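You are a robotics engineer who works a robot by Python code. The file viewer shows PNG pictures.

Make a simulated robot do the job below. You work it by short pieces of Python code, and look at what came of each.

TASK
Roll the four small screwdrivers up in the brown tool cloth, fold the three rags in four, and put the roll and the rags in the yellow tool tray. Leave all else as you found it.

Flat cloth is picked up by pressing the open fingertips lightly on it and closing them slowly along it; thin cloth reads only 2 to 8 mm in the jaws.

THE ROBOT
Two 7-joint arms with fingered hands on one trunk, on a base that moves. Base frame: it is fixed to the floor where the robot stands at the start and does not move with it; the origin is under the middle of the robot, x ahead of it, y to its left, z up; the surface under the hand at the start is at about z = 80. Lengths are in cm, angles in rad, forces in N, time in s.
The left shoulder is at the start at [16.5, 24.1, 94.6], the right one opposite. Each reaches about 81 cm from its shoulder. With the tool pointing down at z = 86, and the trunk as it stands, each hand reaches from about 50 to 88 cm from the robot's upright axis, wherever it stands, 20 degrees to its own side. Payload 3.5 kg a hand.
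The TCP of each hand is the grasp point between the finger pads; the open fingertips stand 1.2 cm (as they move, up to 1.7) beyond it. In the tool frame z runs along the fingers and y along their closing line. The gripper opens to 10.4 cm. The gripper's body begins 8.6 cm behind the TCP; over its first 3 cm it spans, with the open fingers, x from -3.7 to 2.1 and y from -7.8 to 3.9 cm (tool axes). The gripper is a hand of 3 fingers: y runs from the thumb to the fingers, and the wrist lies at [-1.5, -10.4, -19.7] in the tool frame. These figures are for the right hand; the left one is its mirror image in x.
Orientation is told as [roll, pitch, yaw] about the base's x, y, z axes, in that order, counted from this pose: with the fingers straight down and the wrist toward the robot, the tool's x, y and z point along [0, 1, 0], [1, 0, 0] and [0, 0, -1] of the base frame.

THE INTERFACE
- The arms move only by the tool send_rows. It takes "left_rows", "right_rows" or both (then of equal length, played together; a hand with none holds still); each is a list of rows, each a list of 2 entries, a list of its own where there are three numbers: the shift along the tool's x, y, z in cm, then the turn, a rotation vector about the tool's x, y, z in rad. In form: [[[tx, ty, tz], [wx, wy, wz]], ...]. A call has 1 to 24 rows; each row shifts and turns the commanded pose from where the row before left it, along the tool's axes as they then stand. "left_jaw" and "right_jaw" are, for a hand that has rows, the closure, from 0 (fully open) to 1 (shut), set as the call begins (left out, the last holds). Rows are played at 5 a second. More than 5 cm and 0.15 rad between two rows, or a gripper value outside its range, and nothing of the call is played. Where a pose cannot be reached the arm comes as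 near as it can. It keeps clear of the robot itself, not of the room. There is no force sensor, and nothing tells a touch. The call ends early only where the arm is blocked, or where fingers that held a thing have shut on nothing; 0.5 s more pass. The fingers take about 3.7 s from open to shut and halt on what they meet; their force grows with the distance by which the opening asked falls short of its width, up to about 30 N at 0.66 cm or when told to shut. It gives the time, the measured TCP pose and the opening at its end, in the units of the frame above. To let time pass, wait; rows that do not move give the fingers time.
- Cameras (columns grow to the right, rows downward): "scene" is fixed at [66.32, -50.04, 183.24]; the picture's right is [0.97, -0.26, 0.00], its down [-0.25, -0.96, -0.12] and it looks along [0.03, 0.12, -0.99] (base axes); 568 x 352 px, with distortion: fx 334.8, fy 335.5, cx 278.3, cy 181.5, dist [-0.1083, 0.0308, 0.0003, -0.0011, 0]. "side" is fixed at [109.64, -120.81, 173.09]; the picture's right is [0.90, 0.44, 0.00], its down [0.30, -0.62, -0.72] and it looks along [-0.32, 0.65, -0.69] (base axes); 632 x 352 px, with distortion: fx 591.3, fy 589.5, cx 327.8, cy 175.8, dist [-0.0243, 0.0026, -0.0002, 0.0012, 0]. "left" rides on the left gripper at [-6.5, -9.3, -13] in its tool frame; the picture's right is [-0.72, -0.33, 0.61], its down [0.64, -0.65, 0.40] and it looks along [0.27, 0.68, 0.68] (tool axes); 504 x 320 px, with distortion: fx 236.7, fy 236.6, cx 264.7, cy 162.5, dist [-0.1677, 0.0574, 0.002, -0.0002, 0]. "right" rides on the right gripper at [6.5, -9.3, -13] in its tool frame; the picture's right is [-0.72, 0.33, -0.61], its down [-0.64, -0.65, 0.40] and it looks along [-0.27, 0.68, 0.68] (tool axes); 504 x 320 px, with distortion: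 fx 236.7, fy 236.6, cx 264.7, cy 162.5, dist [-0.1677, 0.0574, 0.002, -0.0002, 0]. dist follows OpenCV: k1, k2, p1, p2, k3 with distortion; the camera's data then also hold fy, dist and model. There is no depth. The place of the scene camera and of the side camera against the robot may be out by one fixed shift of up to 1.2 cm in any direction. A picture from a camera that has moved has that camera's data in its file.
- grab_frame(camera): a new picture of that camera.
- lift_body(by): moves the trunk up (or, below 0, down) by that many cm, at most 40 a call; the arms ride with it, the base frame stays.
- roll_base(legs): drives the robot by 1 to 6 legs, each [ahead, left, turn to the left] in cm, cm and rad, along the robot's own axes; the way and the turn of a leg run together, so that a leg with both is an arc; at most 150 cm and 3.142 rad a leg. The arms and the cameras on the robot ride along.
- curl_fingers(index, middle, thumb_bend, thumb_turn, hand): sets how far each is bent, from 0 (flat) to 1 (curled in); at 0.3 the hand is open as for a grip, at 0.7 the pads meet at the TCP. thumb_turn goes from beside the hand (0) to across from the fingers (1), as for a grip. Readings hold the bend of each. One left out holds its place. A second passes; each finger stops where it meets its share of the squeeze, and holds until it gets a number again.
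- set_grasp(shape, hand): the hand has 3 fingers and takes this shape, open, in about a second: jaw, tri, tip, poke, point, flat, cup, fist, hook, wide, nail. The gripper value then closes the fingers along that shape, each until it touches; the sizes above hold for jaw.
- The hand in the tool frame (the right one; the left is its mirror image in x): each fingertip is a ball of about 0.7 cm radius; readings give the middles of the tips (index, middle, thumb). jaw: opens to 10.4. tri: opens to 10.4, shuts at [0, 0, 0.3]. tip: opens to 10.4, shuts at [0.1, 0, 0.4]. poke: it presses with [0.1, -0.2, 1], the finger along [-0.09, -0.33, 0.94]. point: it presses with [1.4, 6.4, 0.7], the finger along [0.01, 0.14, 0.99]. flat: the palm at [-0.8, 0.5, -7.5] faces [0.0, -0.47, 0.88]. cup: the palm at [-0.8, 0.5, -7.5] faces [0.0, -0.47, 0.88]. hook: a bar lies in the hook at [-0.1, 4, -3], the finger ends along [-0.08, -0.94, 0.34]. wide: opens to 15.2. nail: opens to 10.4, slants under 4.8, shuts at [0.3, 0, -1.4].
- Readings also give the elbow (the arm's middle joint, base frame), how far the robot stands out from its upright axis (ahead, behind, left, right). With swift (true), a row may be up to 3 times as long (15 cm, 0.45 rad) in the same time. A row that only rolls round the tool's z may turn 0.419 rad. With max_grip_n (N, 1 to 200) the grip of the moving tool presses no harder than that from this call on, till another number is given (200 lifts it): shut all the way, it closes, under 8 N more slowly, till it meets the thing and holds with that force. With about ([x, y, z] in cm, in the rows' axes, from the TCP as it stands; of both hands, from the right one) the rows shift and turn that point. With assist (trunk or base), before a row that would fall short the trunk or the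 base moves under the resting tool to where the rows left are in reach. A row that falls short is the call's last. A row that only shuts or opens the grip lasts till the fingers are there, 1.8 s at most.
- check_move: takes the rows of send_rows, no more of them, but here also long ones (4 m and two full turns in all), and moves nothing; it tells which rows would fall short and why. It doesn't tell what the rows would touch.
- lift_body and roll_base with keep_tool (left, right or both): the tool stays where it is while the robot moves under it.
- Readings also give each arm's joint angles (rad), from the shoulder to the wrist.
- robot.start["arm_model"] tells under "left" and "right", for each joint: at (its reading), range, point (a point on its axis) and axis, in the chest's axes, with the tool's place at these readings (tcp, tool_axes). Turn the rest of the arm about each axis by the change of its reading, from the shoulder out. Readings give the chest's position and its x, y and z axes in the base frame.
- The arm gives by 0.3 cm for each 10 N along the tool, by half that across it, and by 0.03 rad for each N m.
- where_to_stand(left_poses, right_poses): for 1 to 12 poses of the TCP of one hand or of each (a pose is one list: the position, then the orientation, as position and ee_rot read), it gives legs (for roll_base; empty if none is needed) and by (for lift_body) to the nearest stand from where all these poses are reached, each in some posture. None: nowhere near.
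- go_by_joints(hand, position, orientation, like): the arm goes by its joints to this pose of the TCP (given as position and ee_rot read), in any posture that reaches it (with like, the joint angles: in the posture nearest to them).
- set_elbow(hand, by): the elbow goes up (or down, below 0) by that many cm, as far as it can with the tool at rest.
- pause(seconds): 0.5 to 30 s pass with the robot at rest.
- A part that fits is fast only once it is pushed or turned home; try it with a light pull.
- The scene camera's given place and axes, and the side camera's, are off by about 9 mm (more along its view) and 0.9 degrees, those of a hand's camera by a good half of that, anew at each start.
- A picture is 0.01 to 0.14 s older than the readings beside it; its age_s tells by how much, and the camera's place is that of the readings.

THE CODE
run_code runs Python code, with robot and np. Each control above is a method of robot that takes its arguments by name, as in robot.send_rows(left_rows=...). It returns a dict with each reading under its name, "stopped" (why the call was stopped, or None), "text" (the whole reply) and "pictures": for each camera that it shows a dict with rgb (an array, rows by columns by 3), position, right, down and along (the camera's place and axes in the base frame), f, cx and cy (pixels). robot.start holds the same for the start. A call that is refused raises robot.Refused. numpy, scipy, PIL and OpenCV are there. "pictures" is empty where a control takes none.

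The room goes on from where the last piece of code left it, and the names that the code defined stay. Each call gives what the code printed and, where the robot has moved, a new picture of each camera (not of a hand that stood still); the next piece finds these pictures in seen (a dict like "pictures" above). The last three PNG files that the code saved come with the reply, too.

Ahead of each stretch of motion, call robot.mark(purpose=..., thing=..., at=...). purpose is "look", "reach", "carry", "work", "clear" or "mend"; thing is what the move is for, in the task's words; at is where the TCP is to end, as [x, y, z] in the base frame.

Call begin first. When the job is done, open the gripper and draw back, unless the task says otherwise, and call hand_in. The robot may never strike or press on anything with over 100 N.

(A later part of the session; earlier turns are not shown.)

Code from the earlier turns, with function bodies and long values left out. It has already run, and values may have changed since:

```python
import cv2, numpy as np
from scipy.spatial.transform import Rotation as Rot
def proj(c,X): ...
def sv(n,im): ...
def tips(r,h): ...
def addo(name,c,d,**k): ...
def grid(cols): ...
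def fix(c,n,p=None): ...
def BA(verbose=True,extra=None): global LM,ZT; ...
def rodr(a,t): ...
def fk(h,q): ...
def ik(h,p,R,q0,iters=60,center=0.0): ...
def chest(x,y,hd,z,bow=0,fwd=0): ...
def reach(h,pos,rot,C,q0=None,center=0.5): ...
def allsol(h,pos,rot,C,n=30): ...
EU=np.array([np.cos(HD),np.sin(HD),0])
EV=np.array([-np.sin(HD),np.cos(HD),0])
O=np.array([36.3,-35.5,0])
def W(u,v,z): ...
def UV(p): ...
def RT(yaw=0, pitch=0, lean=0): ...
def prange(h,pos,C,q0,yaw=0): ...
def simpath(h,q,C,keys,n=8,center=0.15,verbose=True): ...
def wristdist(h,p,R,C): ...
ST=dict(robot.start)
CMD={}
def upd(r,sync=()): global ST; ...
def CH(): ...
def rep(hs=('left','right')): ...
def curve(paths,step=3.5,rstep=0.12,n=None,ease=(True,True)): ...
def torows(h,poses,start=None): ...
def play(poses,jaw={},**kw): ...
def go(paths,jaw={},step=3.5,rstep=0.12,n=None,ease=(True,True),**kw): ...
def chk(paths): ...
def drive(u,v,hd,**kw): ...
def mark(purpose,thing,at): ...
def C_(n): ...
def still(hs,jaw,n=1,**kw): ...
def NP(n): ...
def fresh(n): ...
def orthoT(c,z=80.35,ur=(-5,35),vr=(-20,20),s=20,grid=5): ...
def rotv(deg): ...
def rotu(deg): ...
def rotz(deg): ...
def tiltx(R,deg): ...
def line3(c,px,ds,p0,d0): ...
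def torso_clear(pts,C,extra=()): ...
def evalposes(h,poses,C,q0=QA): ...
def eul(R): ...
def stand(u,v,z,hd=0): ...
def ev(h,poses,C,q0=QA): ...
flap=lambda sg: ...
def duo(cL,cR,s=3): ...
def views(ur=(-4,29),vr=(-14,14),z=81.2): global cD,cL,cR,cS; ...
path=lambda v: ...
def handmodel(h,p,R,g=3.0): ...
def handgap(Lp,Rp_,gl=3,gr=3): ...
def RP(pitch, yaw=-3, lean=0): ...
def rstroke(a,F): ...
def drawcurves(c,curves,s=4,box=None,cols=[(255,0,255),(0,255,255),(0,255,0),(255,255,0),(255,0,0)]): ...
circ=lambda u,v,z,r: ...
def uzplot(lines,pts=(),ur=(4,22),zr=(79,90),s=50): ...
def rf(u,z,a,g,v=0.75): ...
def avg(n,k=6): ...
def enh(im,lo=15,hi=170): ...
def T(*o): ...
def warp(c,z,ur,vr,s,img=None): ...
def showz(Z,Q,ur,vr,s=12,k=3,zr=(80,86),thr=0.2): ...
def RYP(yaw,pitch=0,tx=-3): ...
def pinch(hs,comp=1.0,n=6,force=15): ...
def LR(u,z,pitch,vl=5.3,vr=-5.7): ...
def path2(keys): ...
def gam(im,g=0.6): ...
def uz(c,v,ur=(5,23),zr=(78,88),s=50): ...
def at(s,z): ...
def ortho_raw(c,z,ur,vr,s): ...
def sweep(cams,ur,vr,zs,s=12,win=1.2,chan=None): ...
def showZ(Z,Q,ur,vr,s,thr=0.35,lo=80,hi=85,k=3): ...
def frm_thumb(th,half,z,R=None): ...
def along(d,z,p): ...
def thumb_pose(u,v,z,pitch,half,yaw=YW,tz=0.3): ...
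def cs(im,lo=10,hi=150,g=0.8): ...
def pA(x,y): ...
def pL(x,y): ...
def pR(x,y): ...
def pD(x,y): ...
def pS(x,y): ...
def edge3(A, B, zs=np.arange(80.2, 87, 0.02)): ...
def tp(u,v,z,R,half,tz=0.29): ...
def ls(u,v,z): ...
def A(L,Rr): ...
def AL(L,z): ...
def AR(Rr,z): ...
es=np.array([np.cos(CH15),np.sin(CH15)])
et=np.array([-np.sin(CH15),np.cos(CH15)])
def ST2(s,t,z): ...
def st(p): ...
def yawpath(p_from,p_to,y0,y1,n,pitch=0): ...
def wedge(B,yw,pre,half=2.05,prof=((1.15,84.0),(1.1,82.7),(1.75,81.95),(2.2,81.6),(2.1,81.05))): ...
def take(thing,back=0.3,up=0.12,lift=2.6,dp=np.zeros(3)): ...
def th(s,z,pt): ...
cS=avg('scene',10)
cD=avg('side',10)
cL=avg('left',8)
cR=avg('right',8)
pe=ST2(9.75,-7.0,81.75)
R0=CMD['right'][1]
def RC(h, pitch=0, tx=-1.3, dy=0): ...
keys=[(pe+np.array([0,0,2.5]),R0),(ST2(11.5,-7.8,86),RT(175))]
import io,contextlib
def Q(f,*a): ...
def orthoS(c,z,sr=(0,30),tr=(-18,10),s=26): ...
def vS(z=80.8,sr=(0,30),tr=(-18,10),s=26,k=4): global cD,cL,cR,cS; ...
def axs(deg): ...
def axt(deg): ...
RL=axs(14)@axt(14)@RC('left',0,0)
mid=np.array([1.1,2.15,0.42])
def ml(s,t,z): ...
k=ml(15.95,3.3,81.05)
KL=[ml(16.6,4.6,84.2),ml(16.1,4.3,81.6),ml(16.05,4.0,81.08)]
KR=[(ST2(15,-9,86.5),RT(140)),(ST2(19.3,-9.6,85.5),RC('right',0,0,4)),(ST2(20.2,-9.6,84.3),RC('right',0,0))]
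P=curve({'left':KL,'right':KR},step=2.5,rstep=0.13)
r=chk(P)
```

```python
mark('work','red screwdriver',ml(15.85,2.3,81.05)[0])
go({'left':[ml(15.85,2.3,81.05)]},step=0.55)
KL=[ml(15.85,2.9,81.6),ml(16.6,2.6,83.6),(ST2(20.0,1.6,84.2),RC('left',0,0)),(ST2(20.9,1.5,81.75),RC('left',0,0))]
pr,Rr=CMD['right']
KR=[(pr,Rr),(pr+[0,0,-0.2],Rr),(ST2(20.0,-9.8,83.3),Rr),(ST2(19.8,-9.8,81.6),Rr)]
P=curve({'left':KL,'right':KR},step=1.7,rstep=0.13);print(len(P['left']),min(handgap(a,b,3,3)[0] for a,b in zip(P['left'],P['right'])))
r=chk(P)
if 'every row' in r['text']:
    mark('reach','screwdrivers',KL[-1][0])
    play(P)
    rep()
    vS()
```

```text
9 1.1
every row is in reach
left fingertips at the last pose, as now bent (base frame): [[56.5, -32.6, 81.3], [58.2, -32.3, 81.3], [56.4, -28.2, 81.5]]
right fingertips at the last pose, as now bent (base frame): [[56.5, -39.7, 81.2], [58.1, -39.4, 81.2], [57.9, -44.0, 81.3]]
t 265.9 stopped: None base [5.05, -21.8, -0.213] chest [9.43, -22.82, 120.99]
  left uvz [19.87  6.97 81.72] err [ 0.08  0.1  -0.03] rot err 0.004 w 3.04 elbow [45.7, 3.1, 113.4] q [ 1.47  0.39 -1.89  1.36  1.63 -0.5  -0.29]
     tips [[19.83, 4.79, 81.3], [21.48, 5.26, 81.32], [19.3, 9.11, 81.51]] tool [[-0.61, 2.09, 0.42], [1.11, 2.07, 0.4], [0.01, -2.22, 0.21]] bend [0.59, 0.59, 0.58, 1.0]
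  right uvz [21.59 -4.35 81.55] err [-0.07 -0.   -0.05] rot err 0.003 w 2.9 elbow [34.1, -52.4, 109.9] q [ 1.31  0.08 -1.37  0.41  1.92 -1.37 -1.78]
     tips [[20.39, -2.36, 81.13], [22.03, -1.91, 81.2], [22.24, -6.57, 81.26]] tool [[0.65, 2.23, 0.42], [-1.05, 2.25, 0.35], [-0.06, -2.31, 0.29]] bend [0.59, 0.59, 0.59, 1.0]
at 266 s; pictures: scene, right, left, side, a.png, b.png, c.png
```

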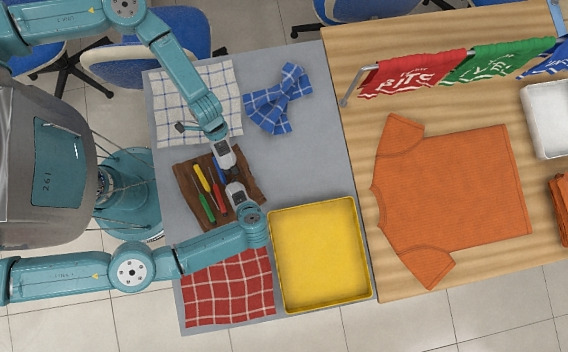

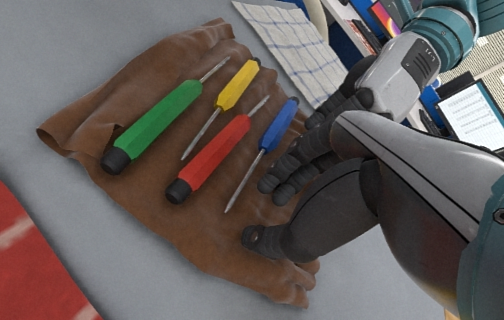

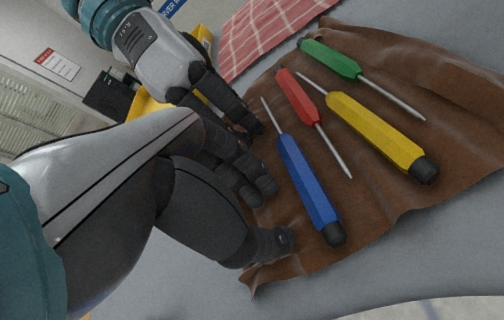

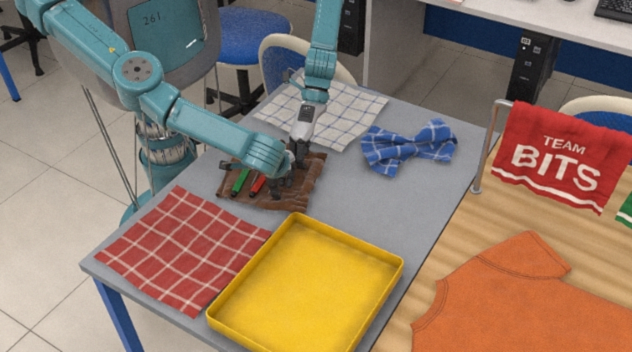

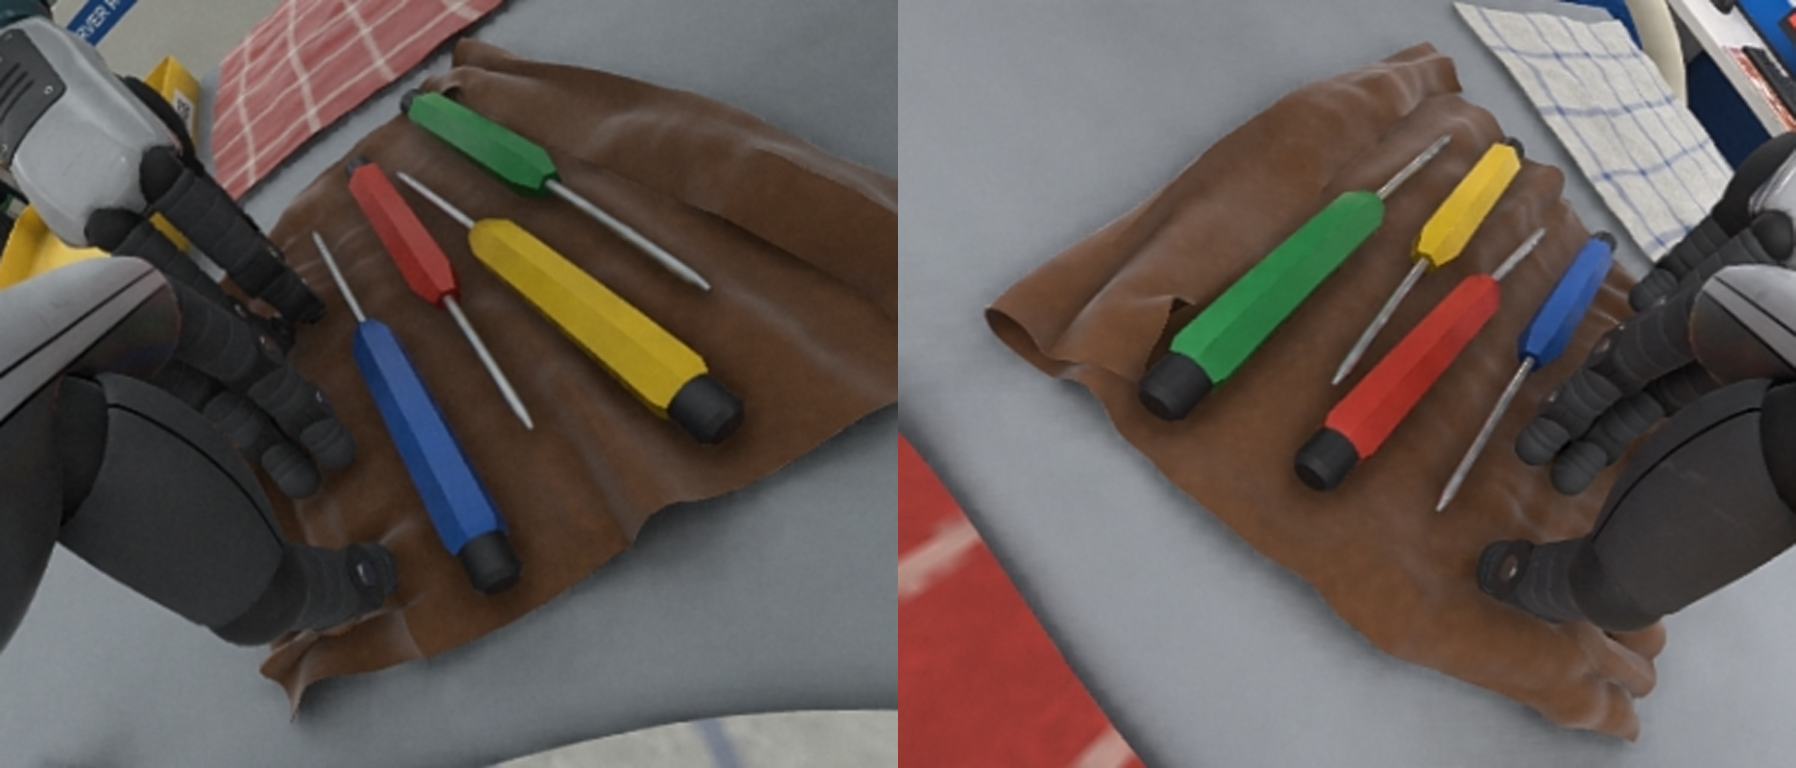

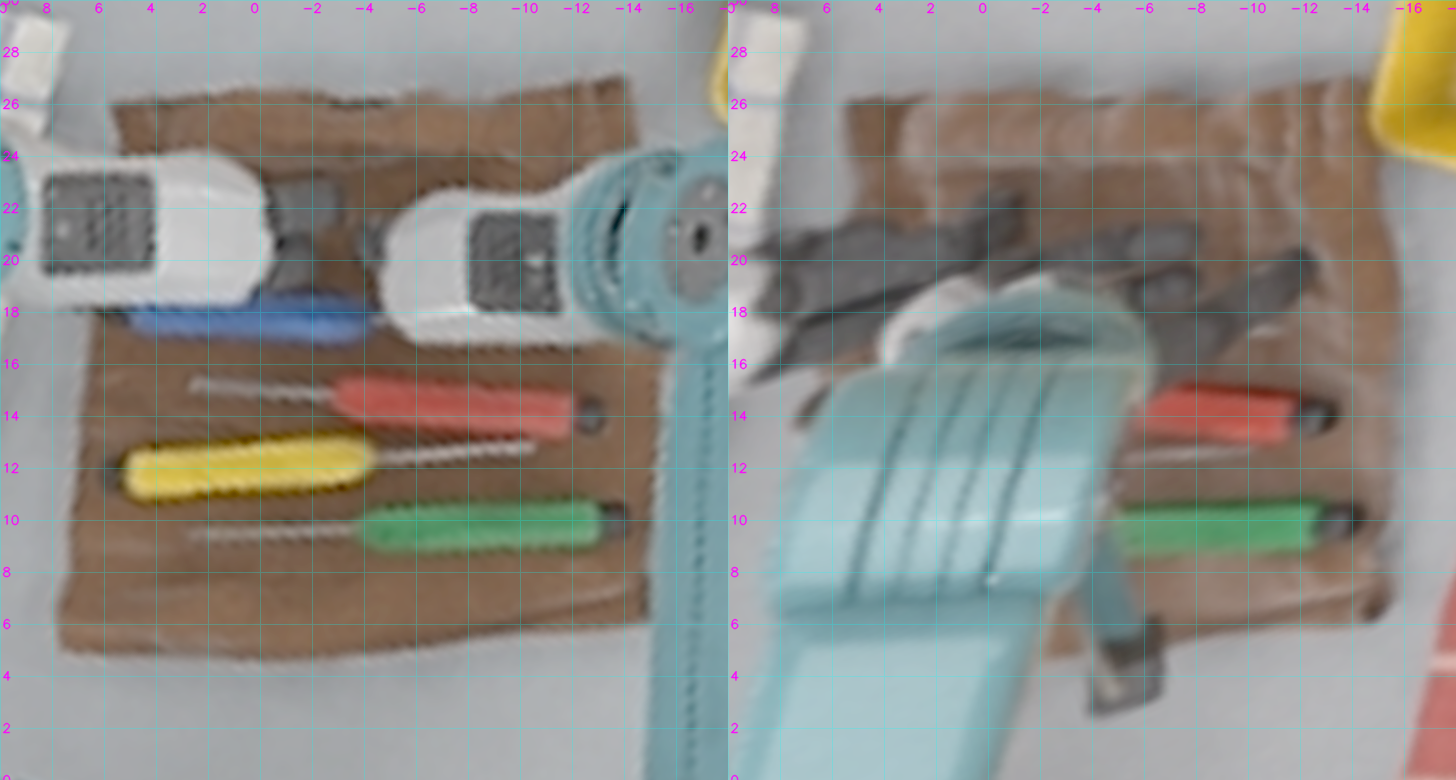

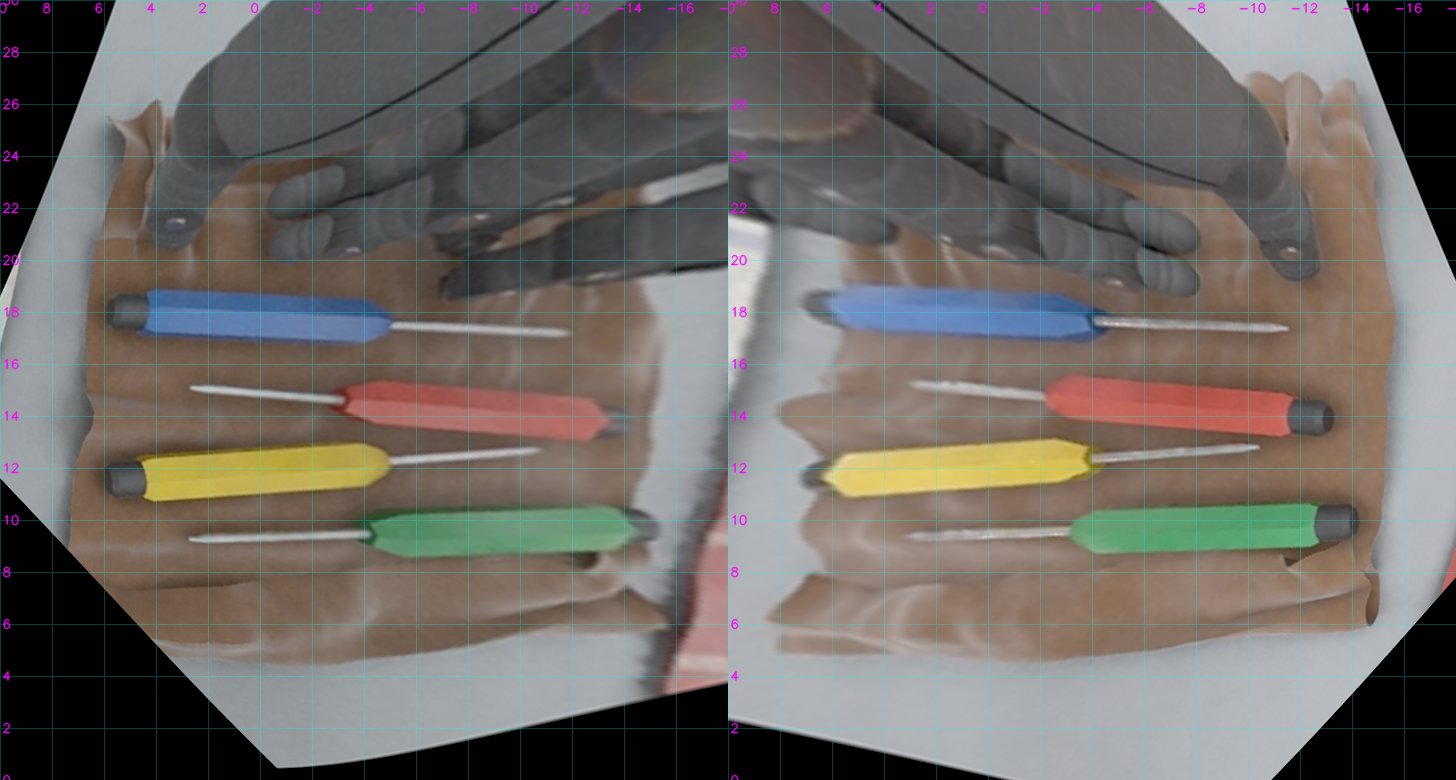

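```python
RL=RC('left',0,0,-3);hf=4.3
fk=np.array([0.25,hf,0.42])
def fl(s,t,z): return (ST2(s,t,z)-RL@fk,RL)
KL=[(CMD['left'][0]+[0,0,2.2],RL),fl(15.4,-1.0,83.9),fl(14.9,-1.2,82.3),fl(14.87,-1.4,81.3)]
P=curve({'left':KL},step=1.5);print(len(P['left']),min(handgap(a,CMD['right'],7,3)[0] for a in P['left']+[fl(14.75,-3.4,81.3)]))
r=chk(P)
if 'every row' in r['text']:
    mark('mend','red screwdriver',KL[-1][0])
    play(P,{'left':0.31})
    rep(('left',))
    print([st(t).round(2) for t in tips(ST,'left')])
    vS()
```

```text
10 -1.5
every row is in reach
left fingertips at the last pose, as now bent (base frame): [[50.2, -32.2, 81.3], [51.9, -32.0, 81.3], [50.3, -27.9, 81.5]]
t 268.2 stopped: None base [5.05, -21.8, -0.213] chest [9.42, -22.83, 121.0]
  left uvz [13.67  6.7  81.67] err [ 0.09  0.04 -0.05] rot err 0.004 w 6.96 elbow [45.7, 4.8, 114.4] q [ 1.51  0.44 -1.97  1.62  1.32 -0.46  0.05]
     tips [[14.02, 2.38, 81.33], [15.66, 2.62, 81.33], [12.77, 10.96, 81.46]] tool [[-0.55, 4.29, 0.36], [1.1, 4.4, 0.36], [0.01, -4.36, 0.19]] bend [0.43, 0.42, 0.44, 0.99]
[array([14.16, -1.33, 81.33]), array([15.81, -1.52, 81.33]), array([15.17,  7.28, 81.46])]
at 268 s; pictures: scene, left, side, a.png, b.png, c.png
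```

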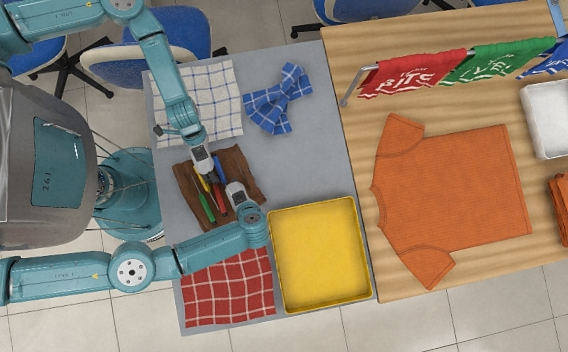

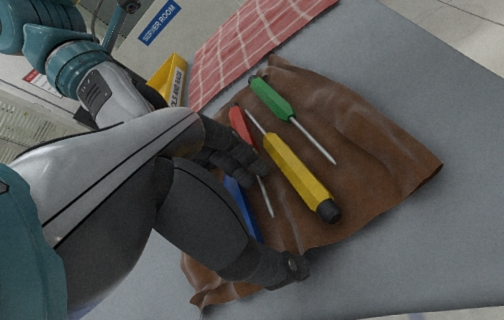

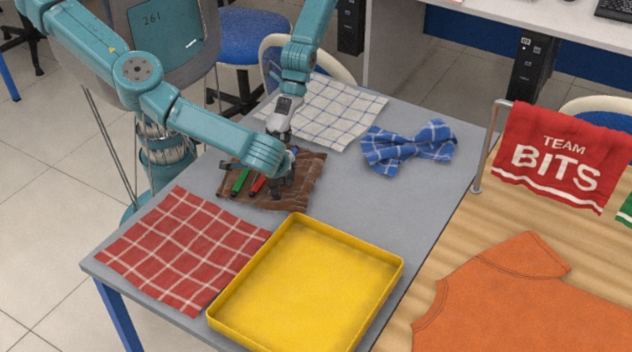

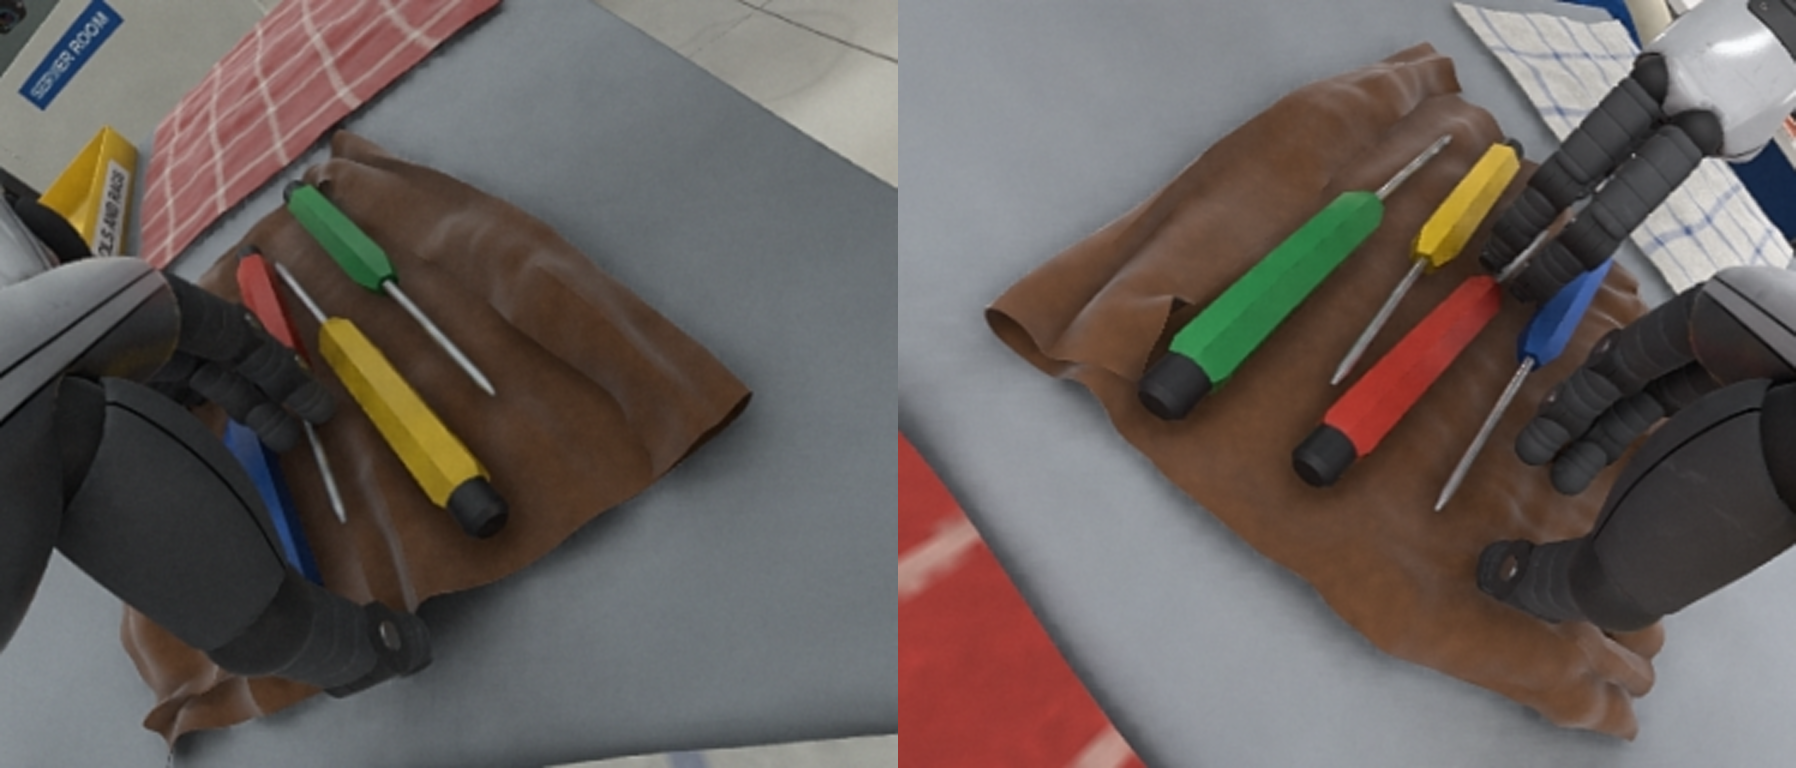

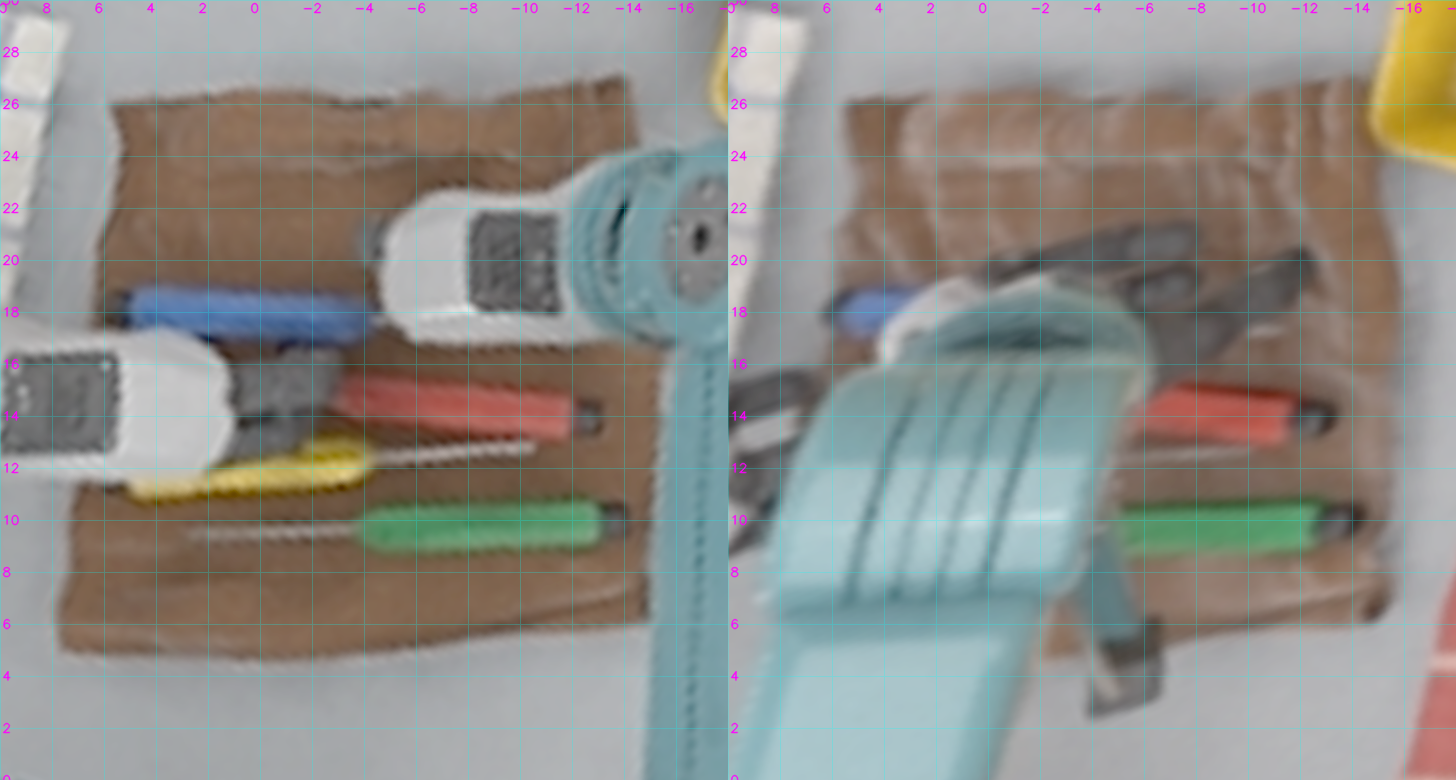

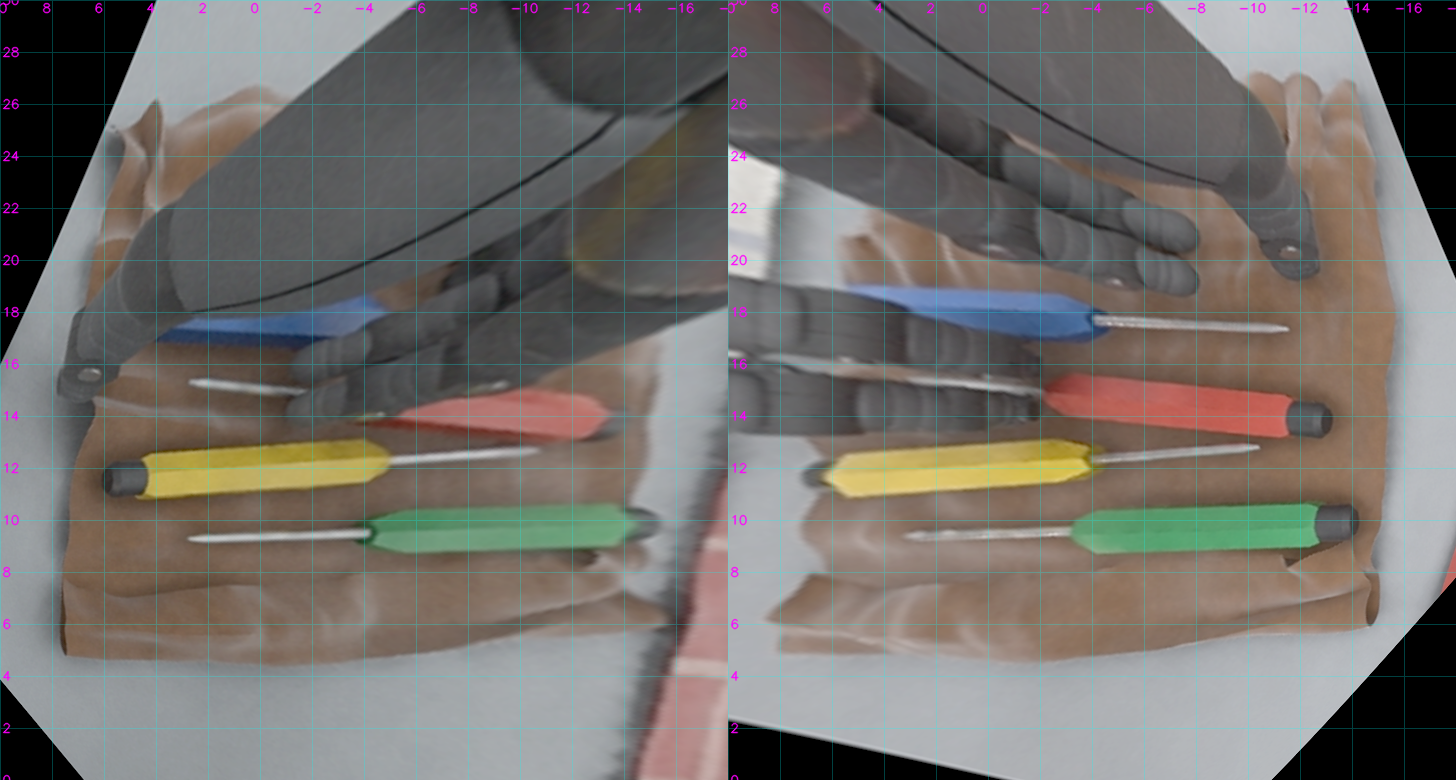

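```python
print(handgap(fl(14.72,-3.35,81.3),CMD['right'],7,3))
mark('work','red screwdriver',fl(14.72,-3.35,81.3)[0])
go({'left':[fl(14.72,-3.35,81.3)]},step=0.6)
print(st(np.array(ST['left_position'])))
KL=[fl(14.75,-2.4,82.2),(ST2(15.5,2.6,84.2),RL),(ST2(19.8,2.2,84.2),RC('left',0,0)),(ST2(20.7,1.6,81.75),RC('left',0,0))]
P1=curve({'left':KL[:1]},n=2,ease=(False,False));play(P1)
P=curve({'left':KL[1:]},step=1.7,rstep=0.13,ease=(False,True));print(len(P['left']),[handgap(a,CMD['right'],max(3,7-0.56*i),3)[0] for i,a in enumerate(P['left'])])
mark('reach','screwdrivers',KL[-1][0])
play(P,{'left':0.72})
rep()
vS()
```

```text
(0.8, 6, 5)
[14.83  0.96 81.7 ]
7 [0.5, -0.5, -0.3, -0.3, 0.2, 0.6, 0.8]
t 272.4 stopped: None base [5.05, -21.8, -0.213] chest [9.42, -22.83, 121.02]
  left uvz [19.65  6.94 81.73] err [ 0.07  0.03 -0.02] rot err 0.004 w 2.78 elbow [45.6, 3.2, 113.4] q [ 1.47  0.39 -1.89  1.37  1.62 -0.5  -0.28]
     tips [[19.57, 4.76, 81.36], [21.24, 5.12, 81.36], [19.16, 9.02, 81.44]] tool [[-0.64, 2.08, 0.38], [1.07, 2.17, 0.38], [0.06, -2.14, 0.28]] bend [0.6, 0.59, 0.59, 1.0]
  right uvz [21.61 -4.36 81.58] err [-0.05 -0.01 -0.02] rot err 0.003 w 2.9 elbow [34.1, -52.3, 110.0] q [ 1.31  0.08 -1.37  0.41  1.92 -1.37 -1.78]
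     tips [[20.41, -2.37, 81.16], [22.05, -1.92, 81.22], [22.27, -6.58, 81.29]] tool [[0.65, 2.23, 0.42], [-1.05, 2.25, 0.35], [-0.06, -2.31, 0.29]] bend [0.59, 0.59, 0.59, 1.0]
at 273 s; pictures: scene, left, side, a.png, b.png, c.png
```

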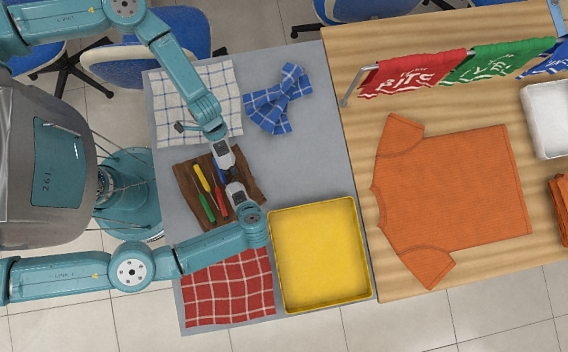

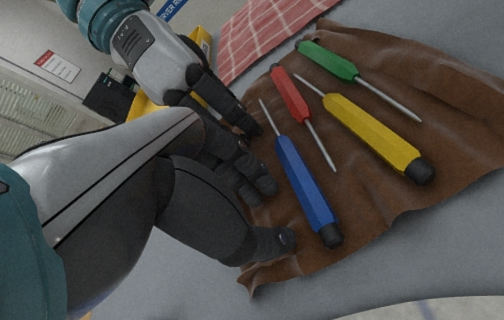

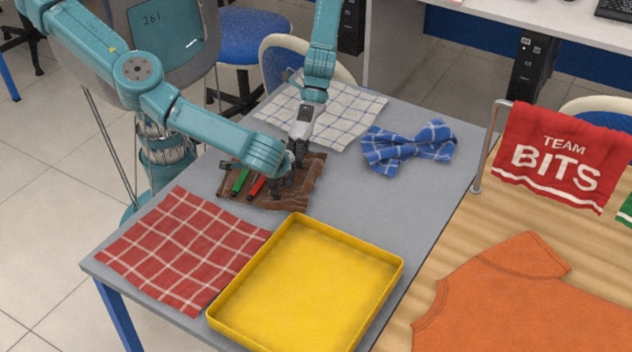

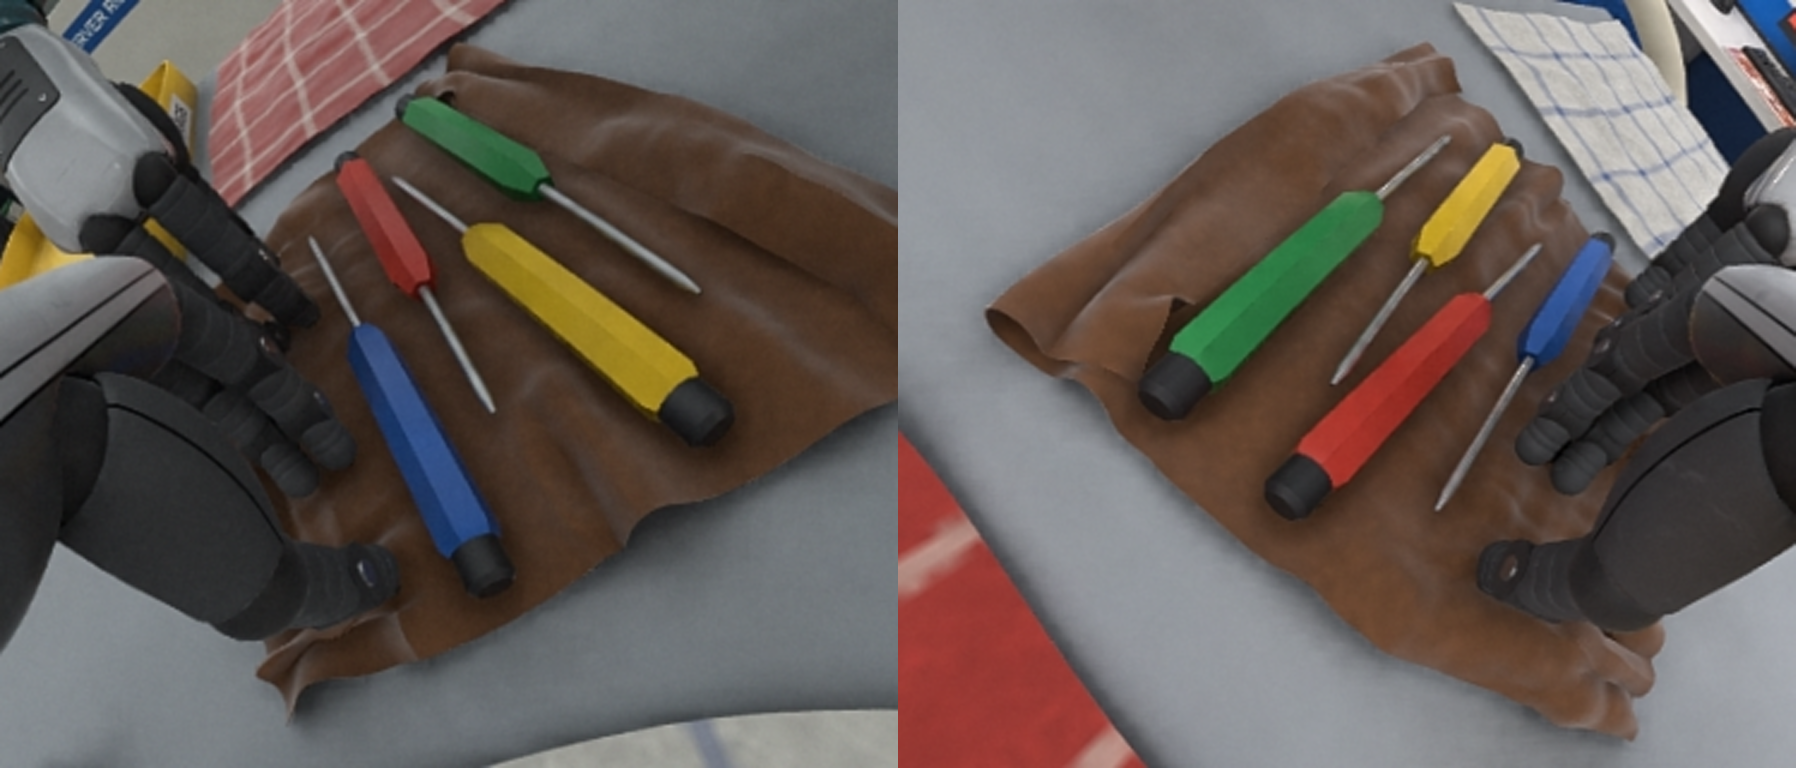

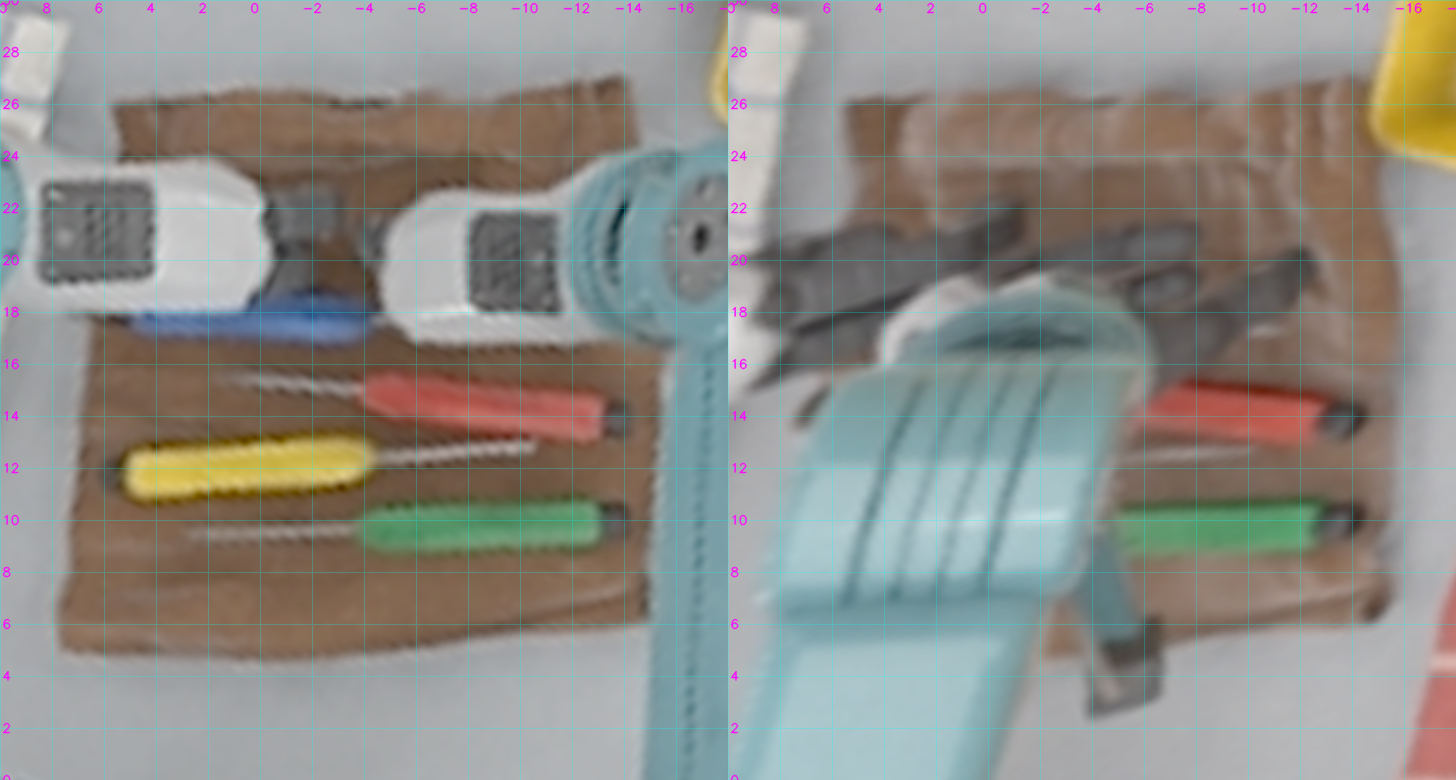

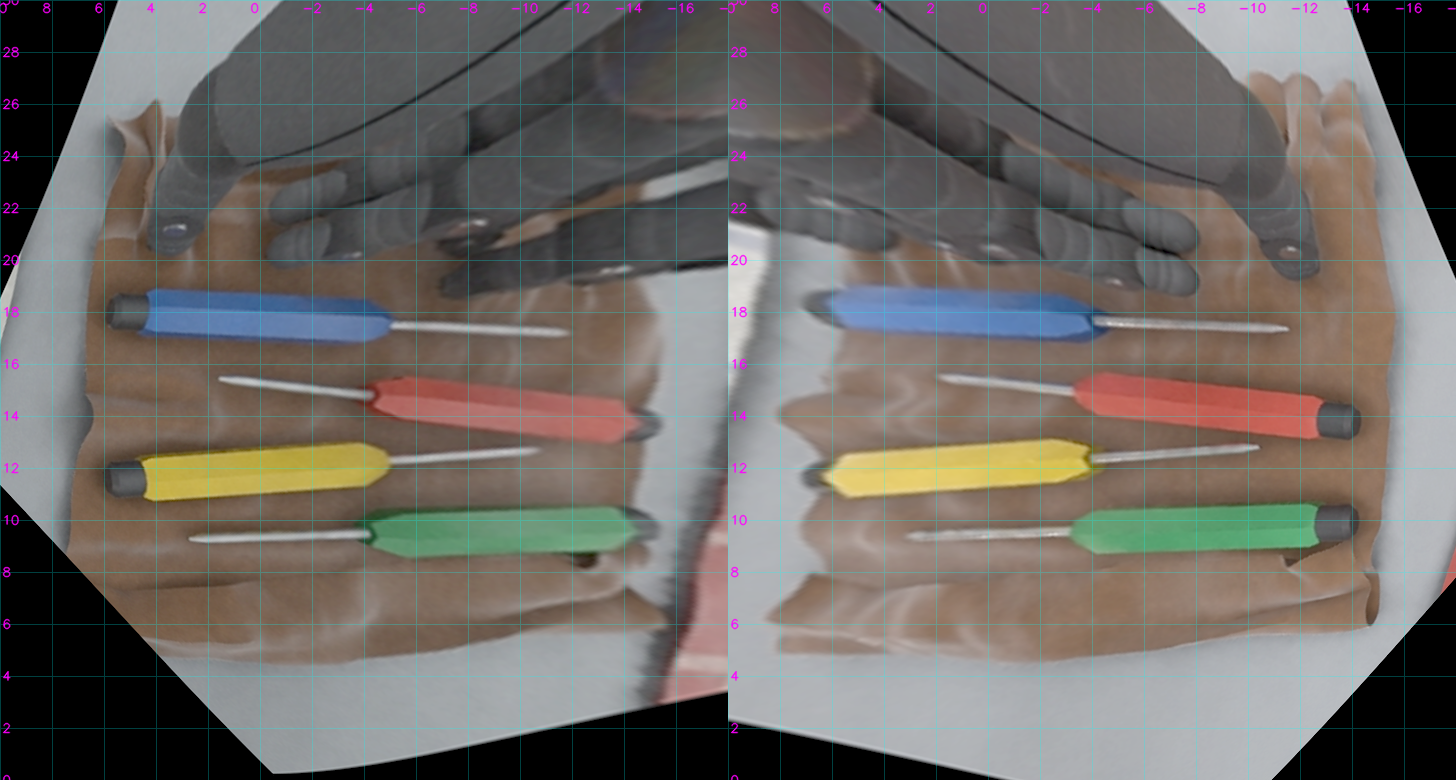

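```python
KL=[(ST2(15.55,1.8,81.8),RC('left',0,0))];KR=[(ST2(14.95,-9.8,81.58),RC('right',0,0))]
P=curve({'left':KL,'right':KR},step=0.7);print(len(P['left']))
r=chk(P)
if 'every row' in r['text']:
    mark('work','screwdrivers',KR[-1][0])
    play(P)
    rep()
    vS()
```

```text
10
every row is in reach
left fingertips at the last pose, as now bent (base frame): [[51.2, -33.2, 81.4], [52.9, -33.0, 81.4], [51.0, -28.7, 81.5]]
right fingertips at the last pose, as now bent (base frame): [[51.7, -40.5, 81.2], [53.4, -40.2, 81.2], [53.2, -44.8, 81.3]]
t 275.0 stopped: None base [5.05, -21.8, -0.213] chest [9.42, -22.82, 121.0]
  left uvz [14.61  5.84 81.79] err [ 0.06  0.07 -0.01] rot err 0.004 w 2.78 elbow [45.8, 3.8, 114.6] q [ 1.52  0.41 -1.98  1.59  1.28 -0.45  0.15]
     tips [[14.6, 3.69, 81.36], [16.32, 3.94, 81.41], [14.05, 8.0, 81.51]] tool [[-0.56, 2.07, 0.44], [1.16, 2.27, 0.39], [0.01, -2.23, 0.27]] bend [0.59, 0.59, 0.6, 1.0]
  right uvz [16.94 -5.58 81.57] err [-0.04  0.02 -0.01] rot err 0.003 w 2.9 elbow [30.1, -60.9, 108.4] q [ 1.24  0.39 -1.38  1.01  1.87 -1.25 -1.51]
     tips [[15.73, -3.59, 81.15], [17.37, -3.13, 81.22], [17.59, -7.8, 81.28]] tool [[0.65, 2.23, 0.42], [-1.05, 2.25, 0.35], [-0.06, -2.31, 0.29]] bend [0.59, 0.59, 0.59, 1.0]
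at 275 s; pictures: scene, right, left, side, a.png, b.png, c.png
```

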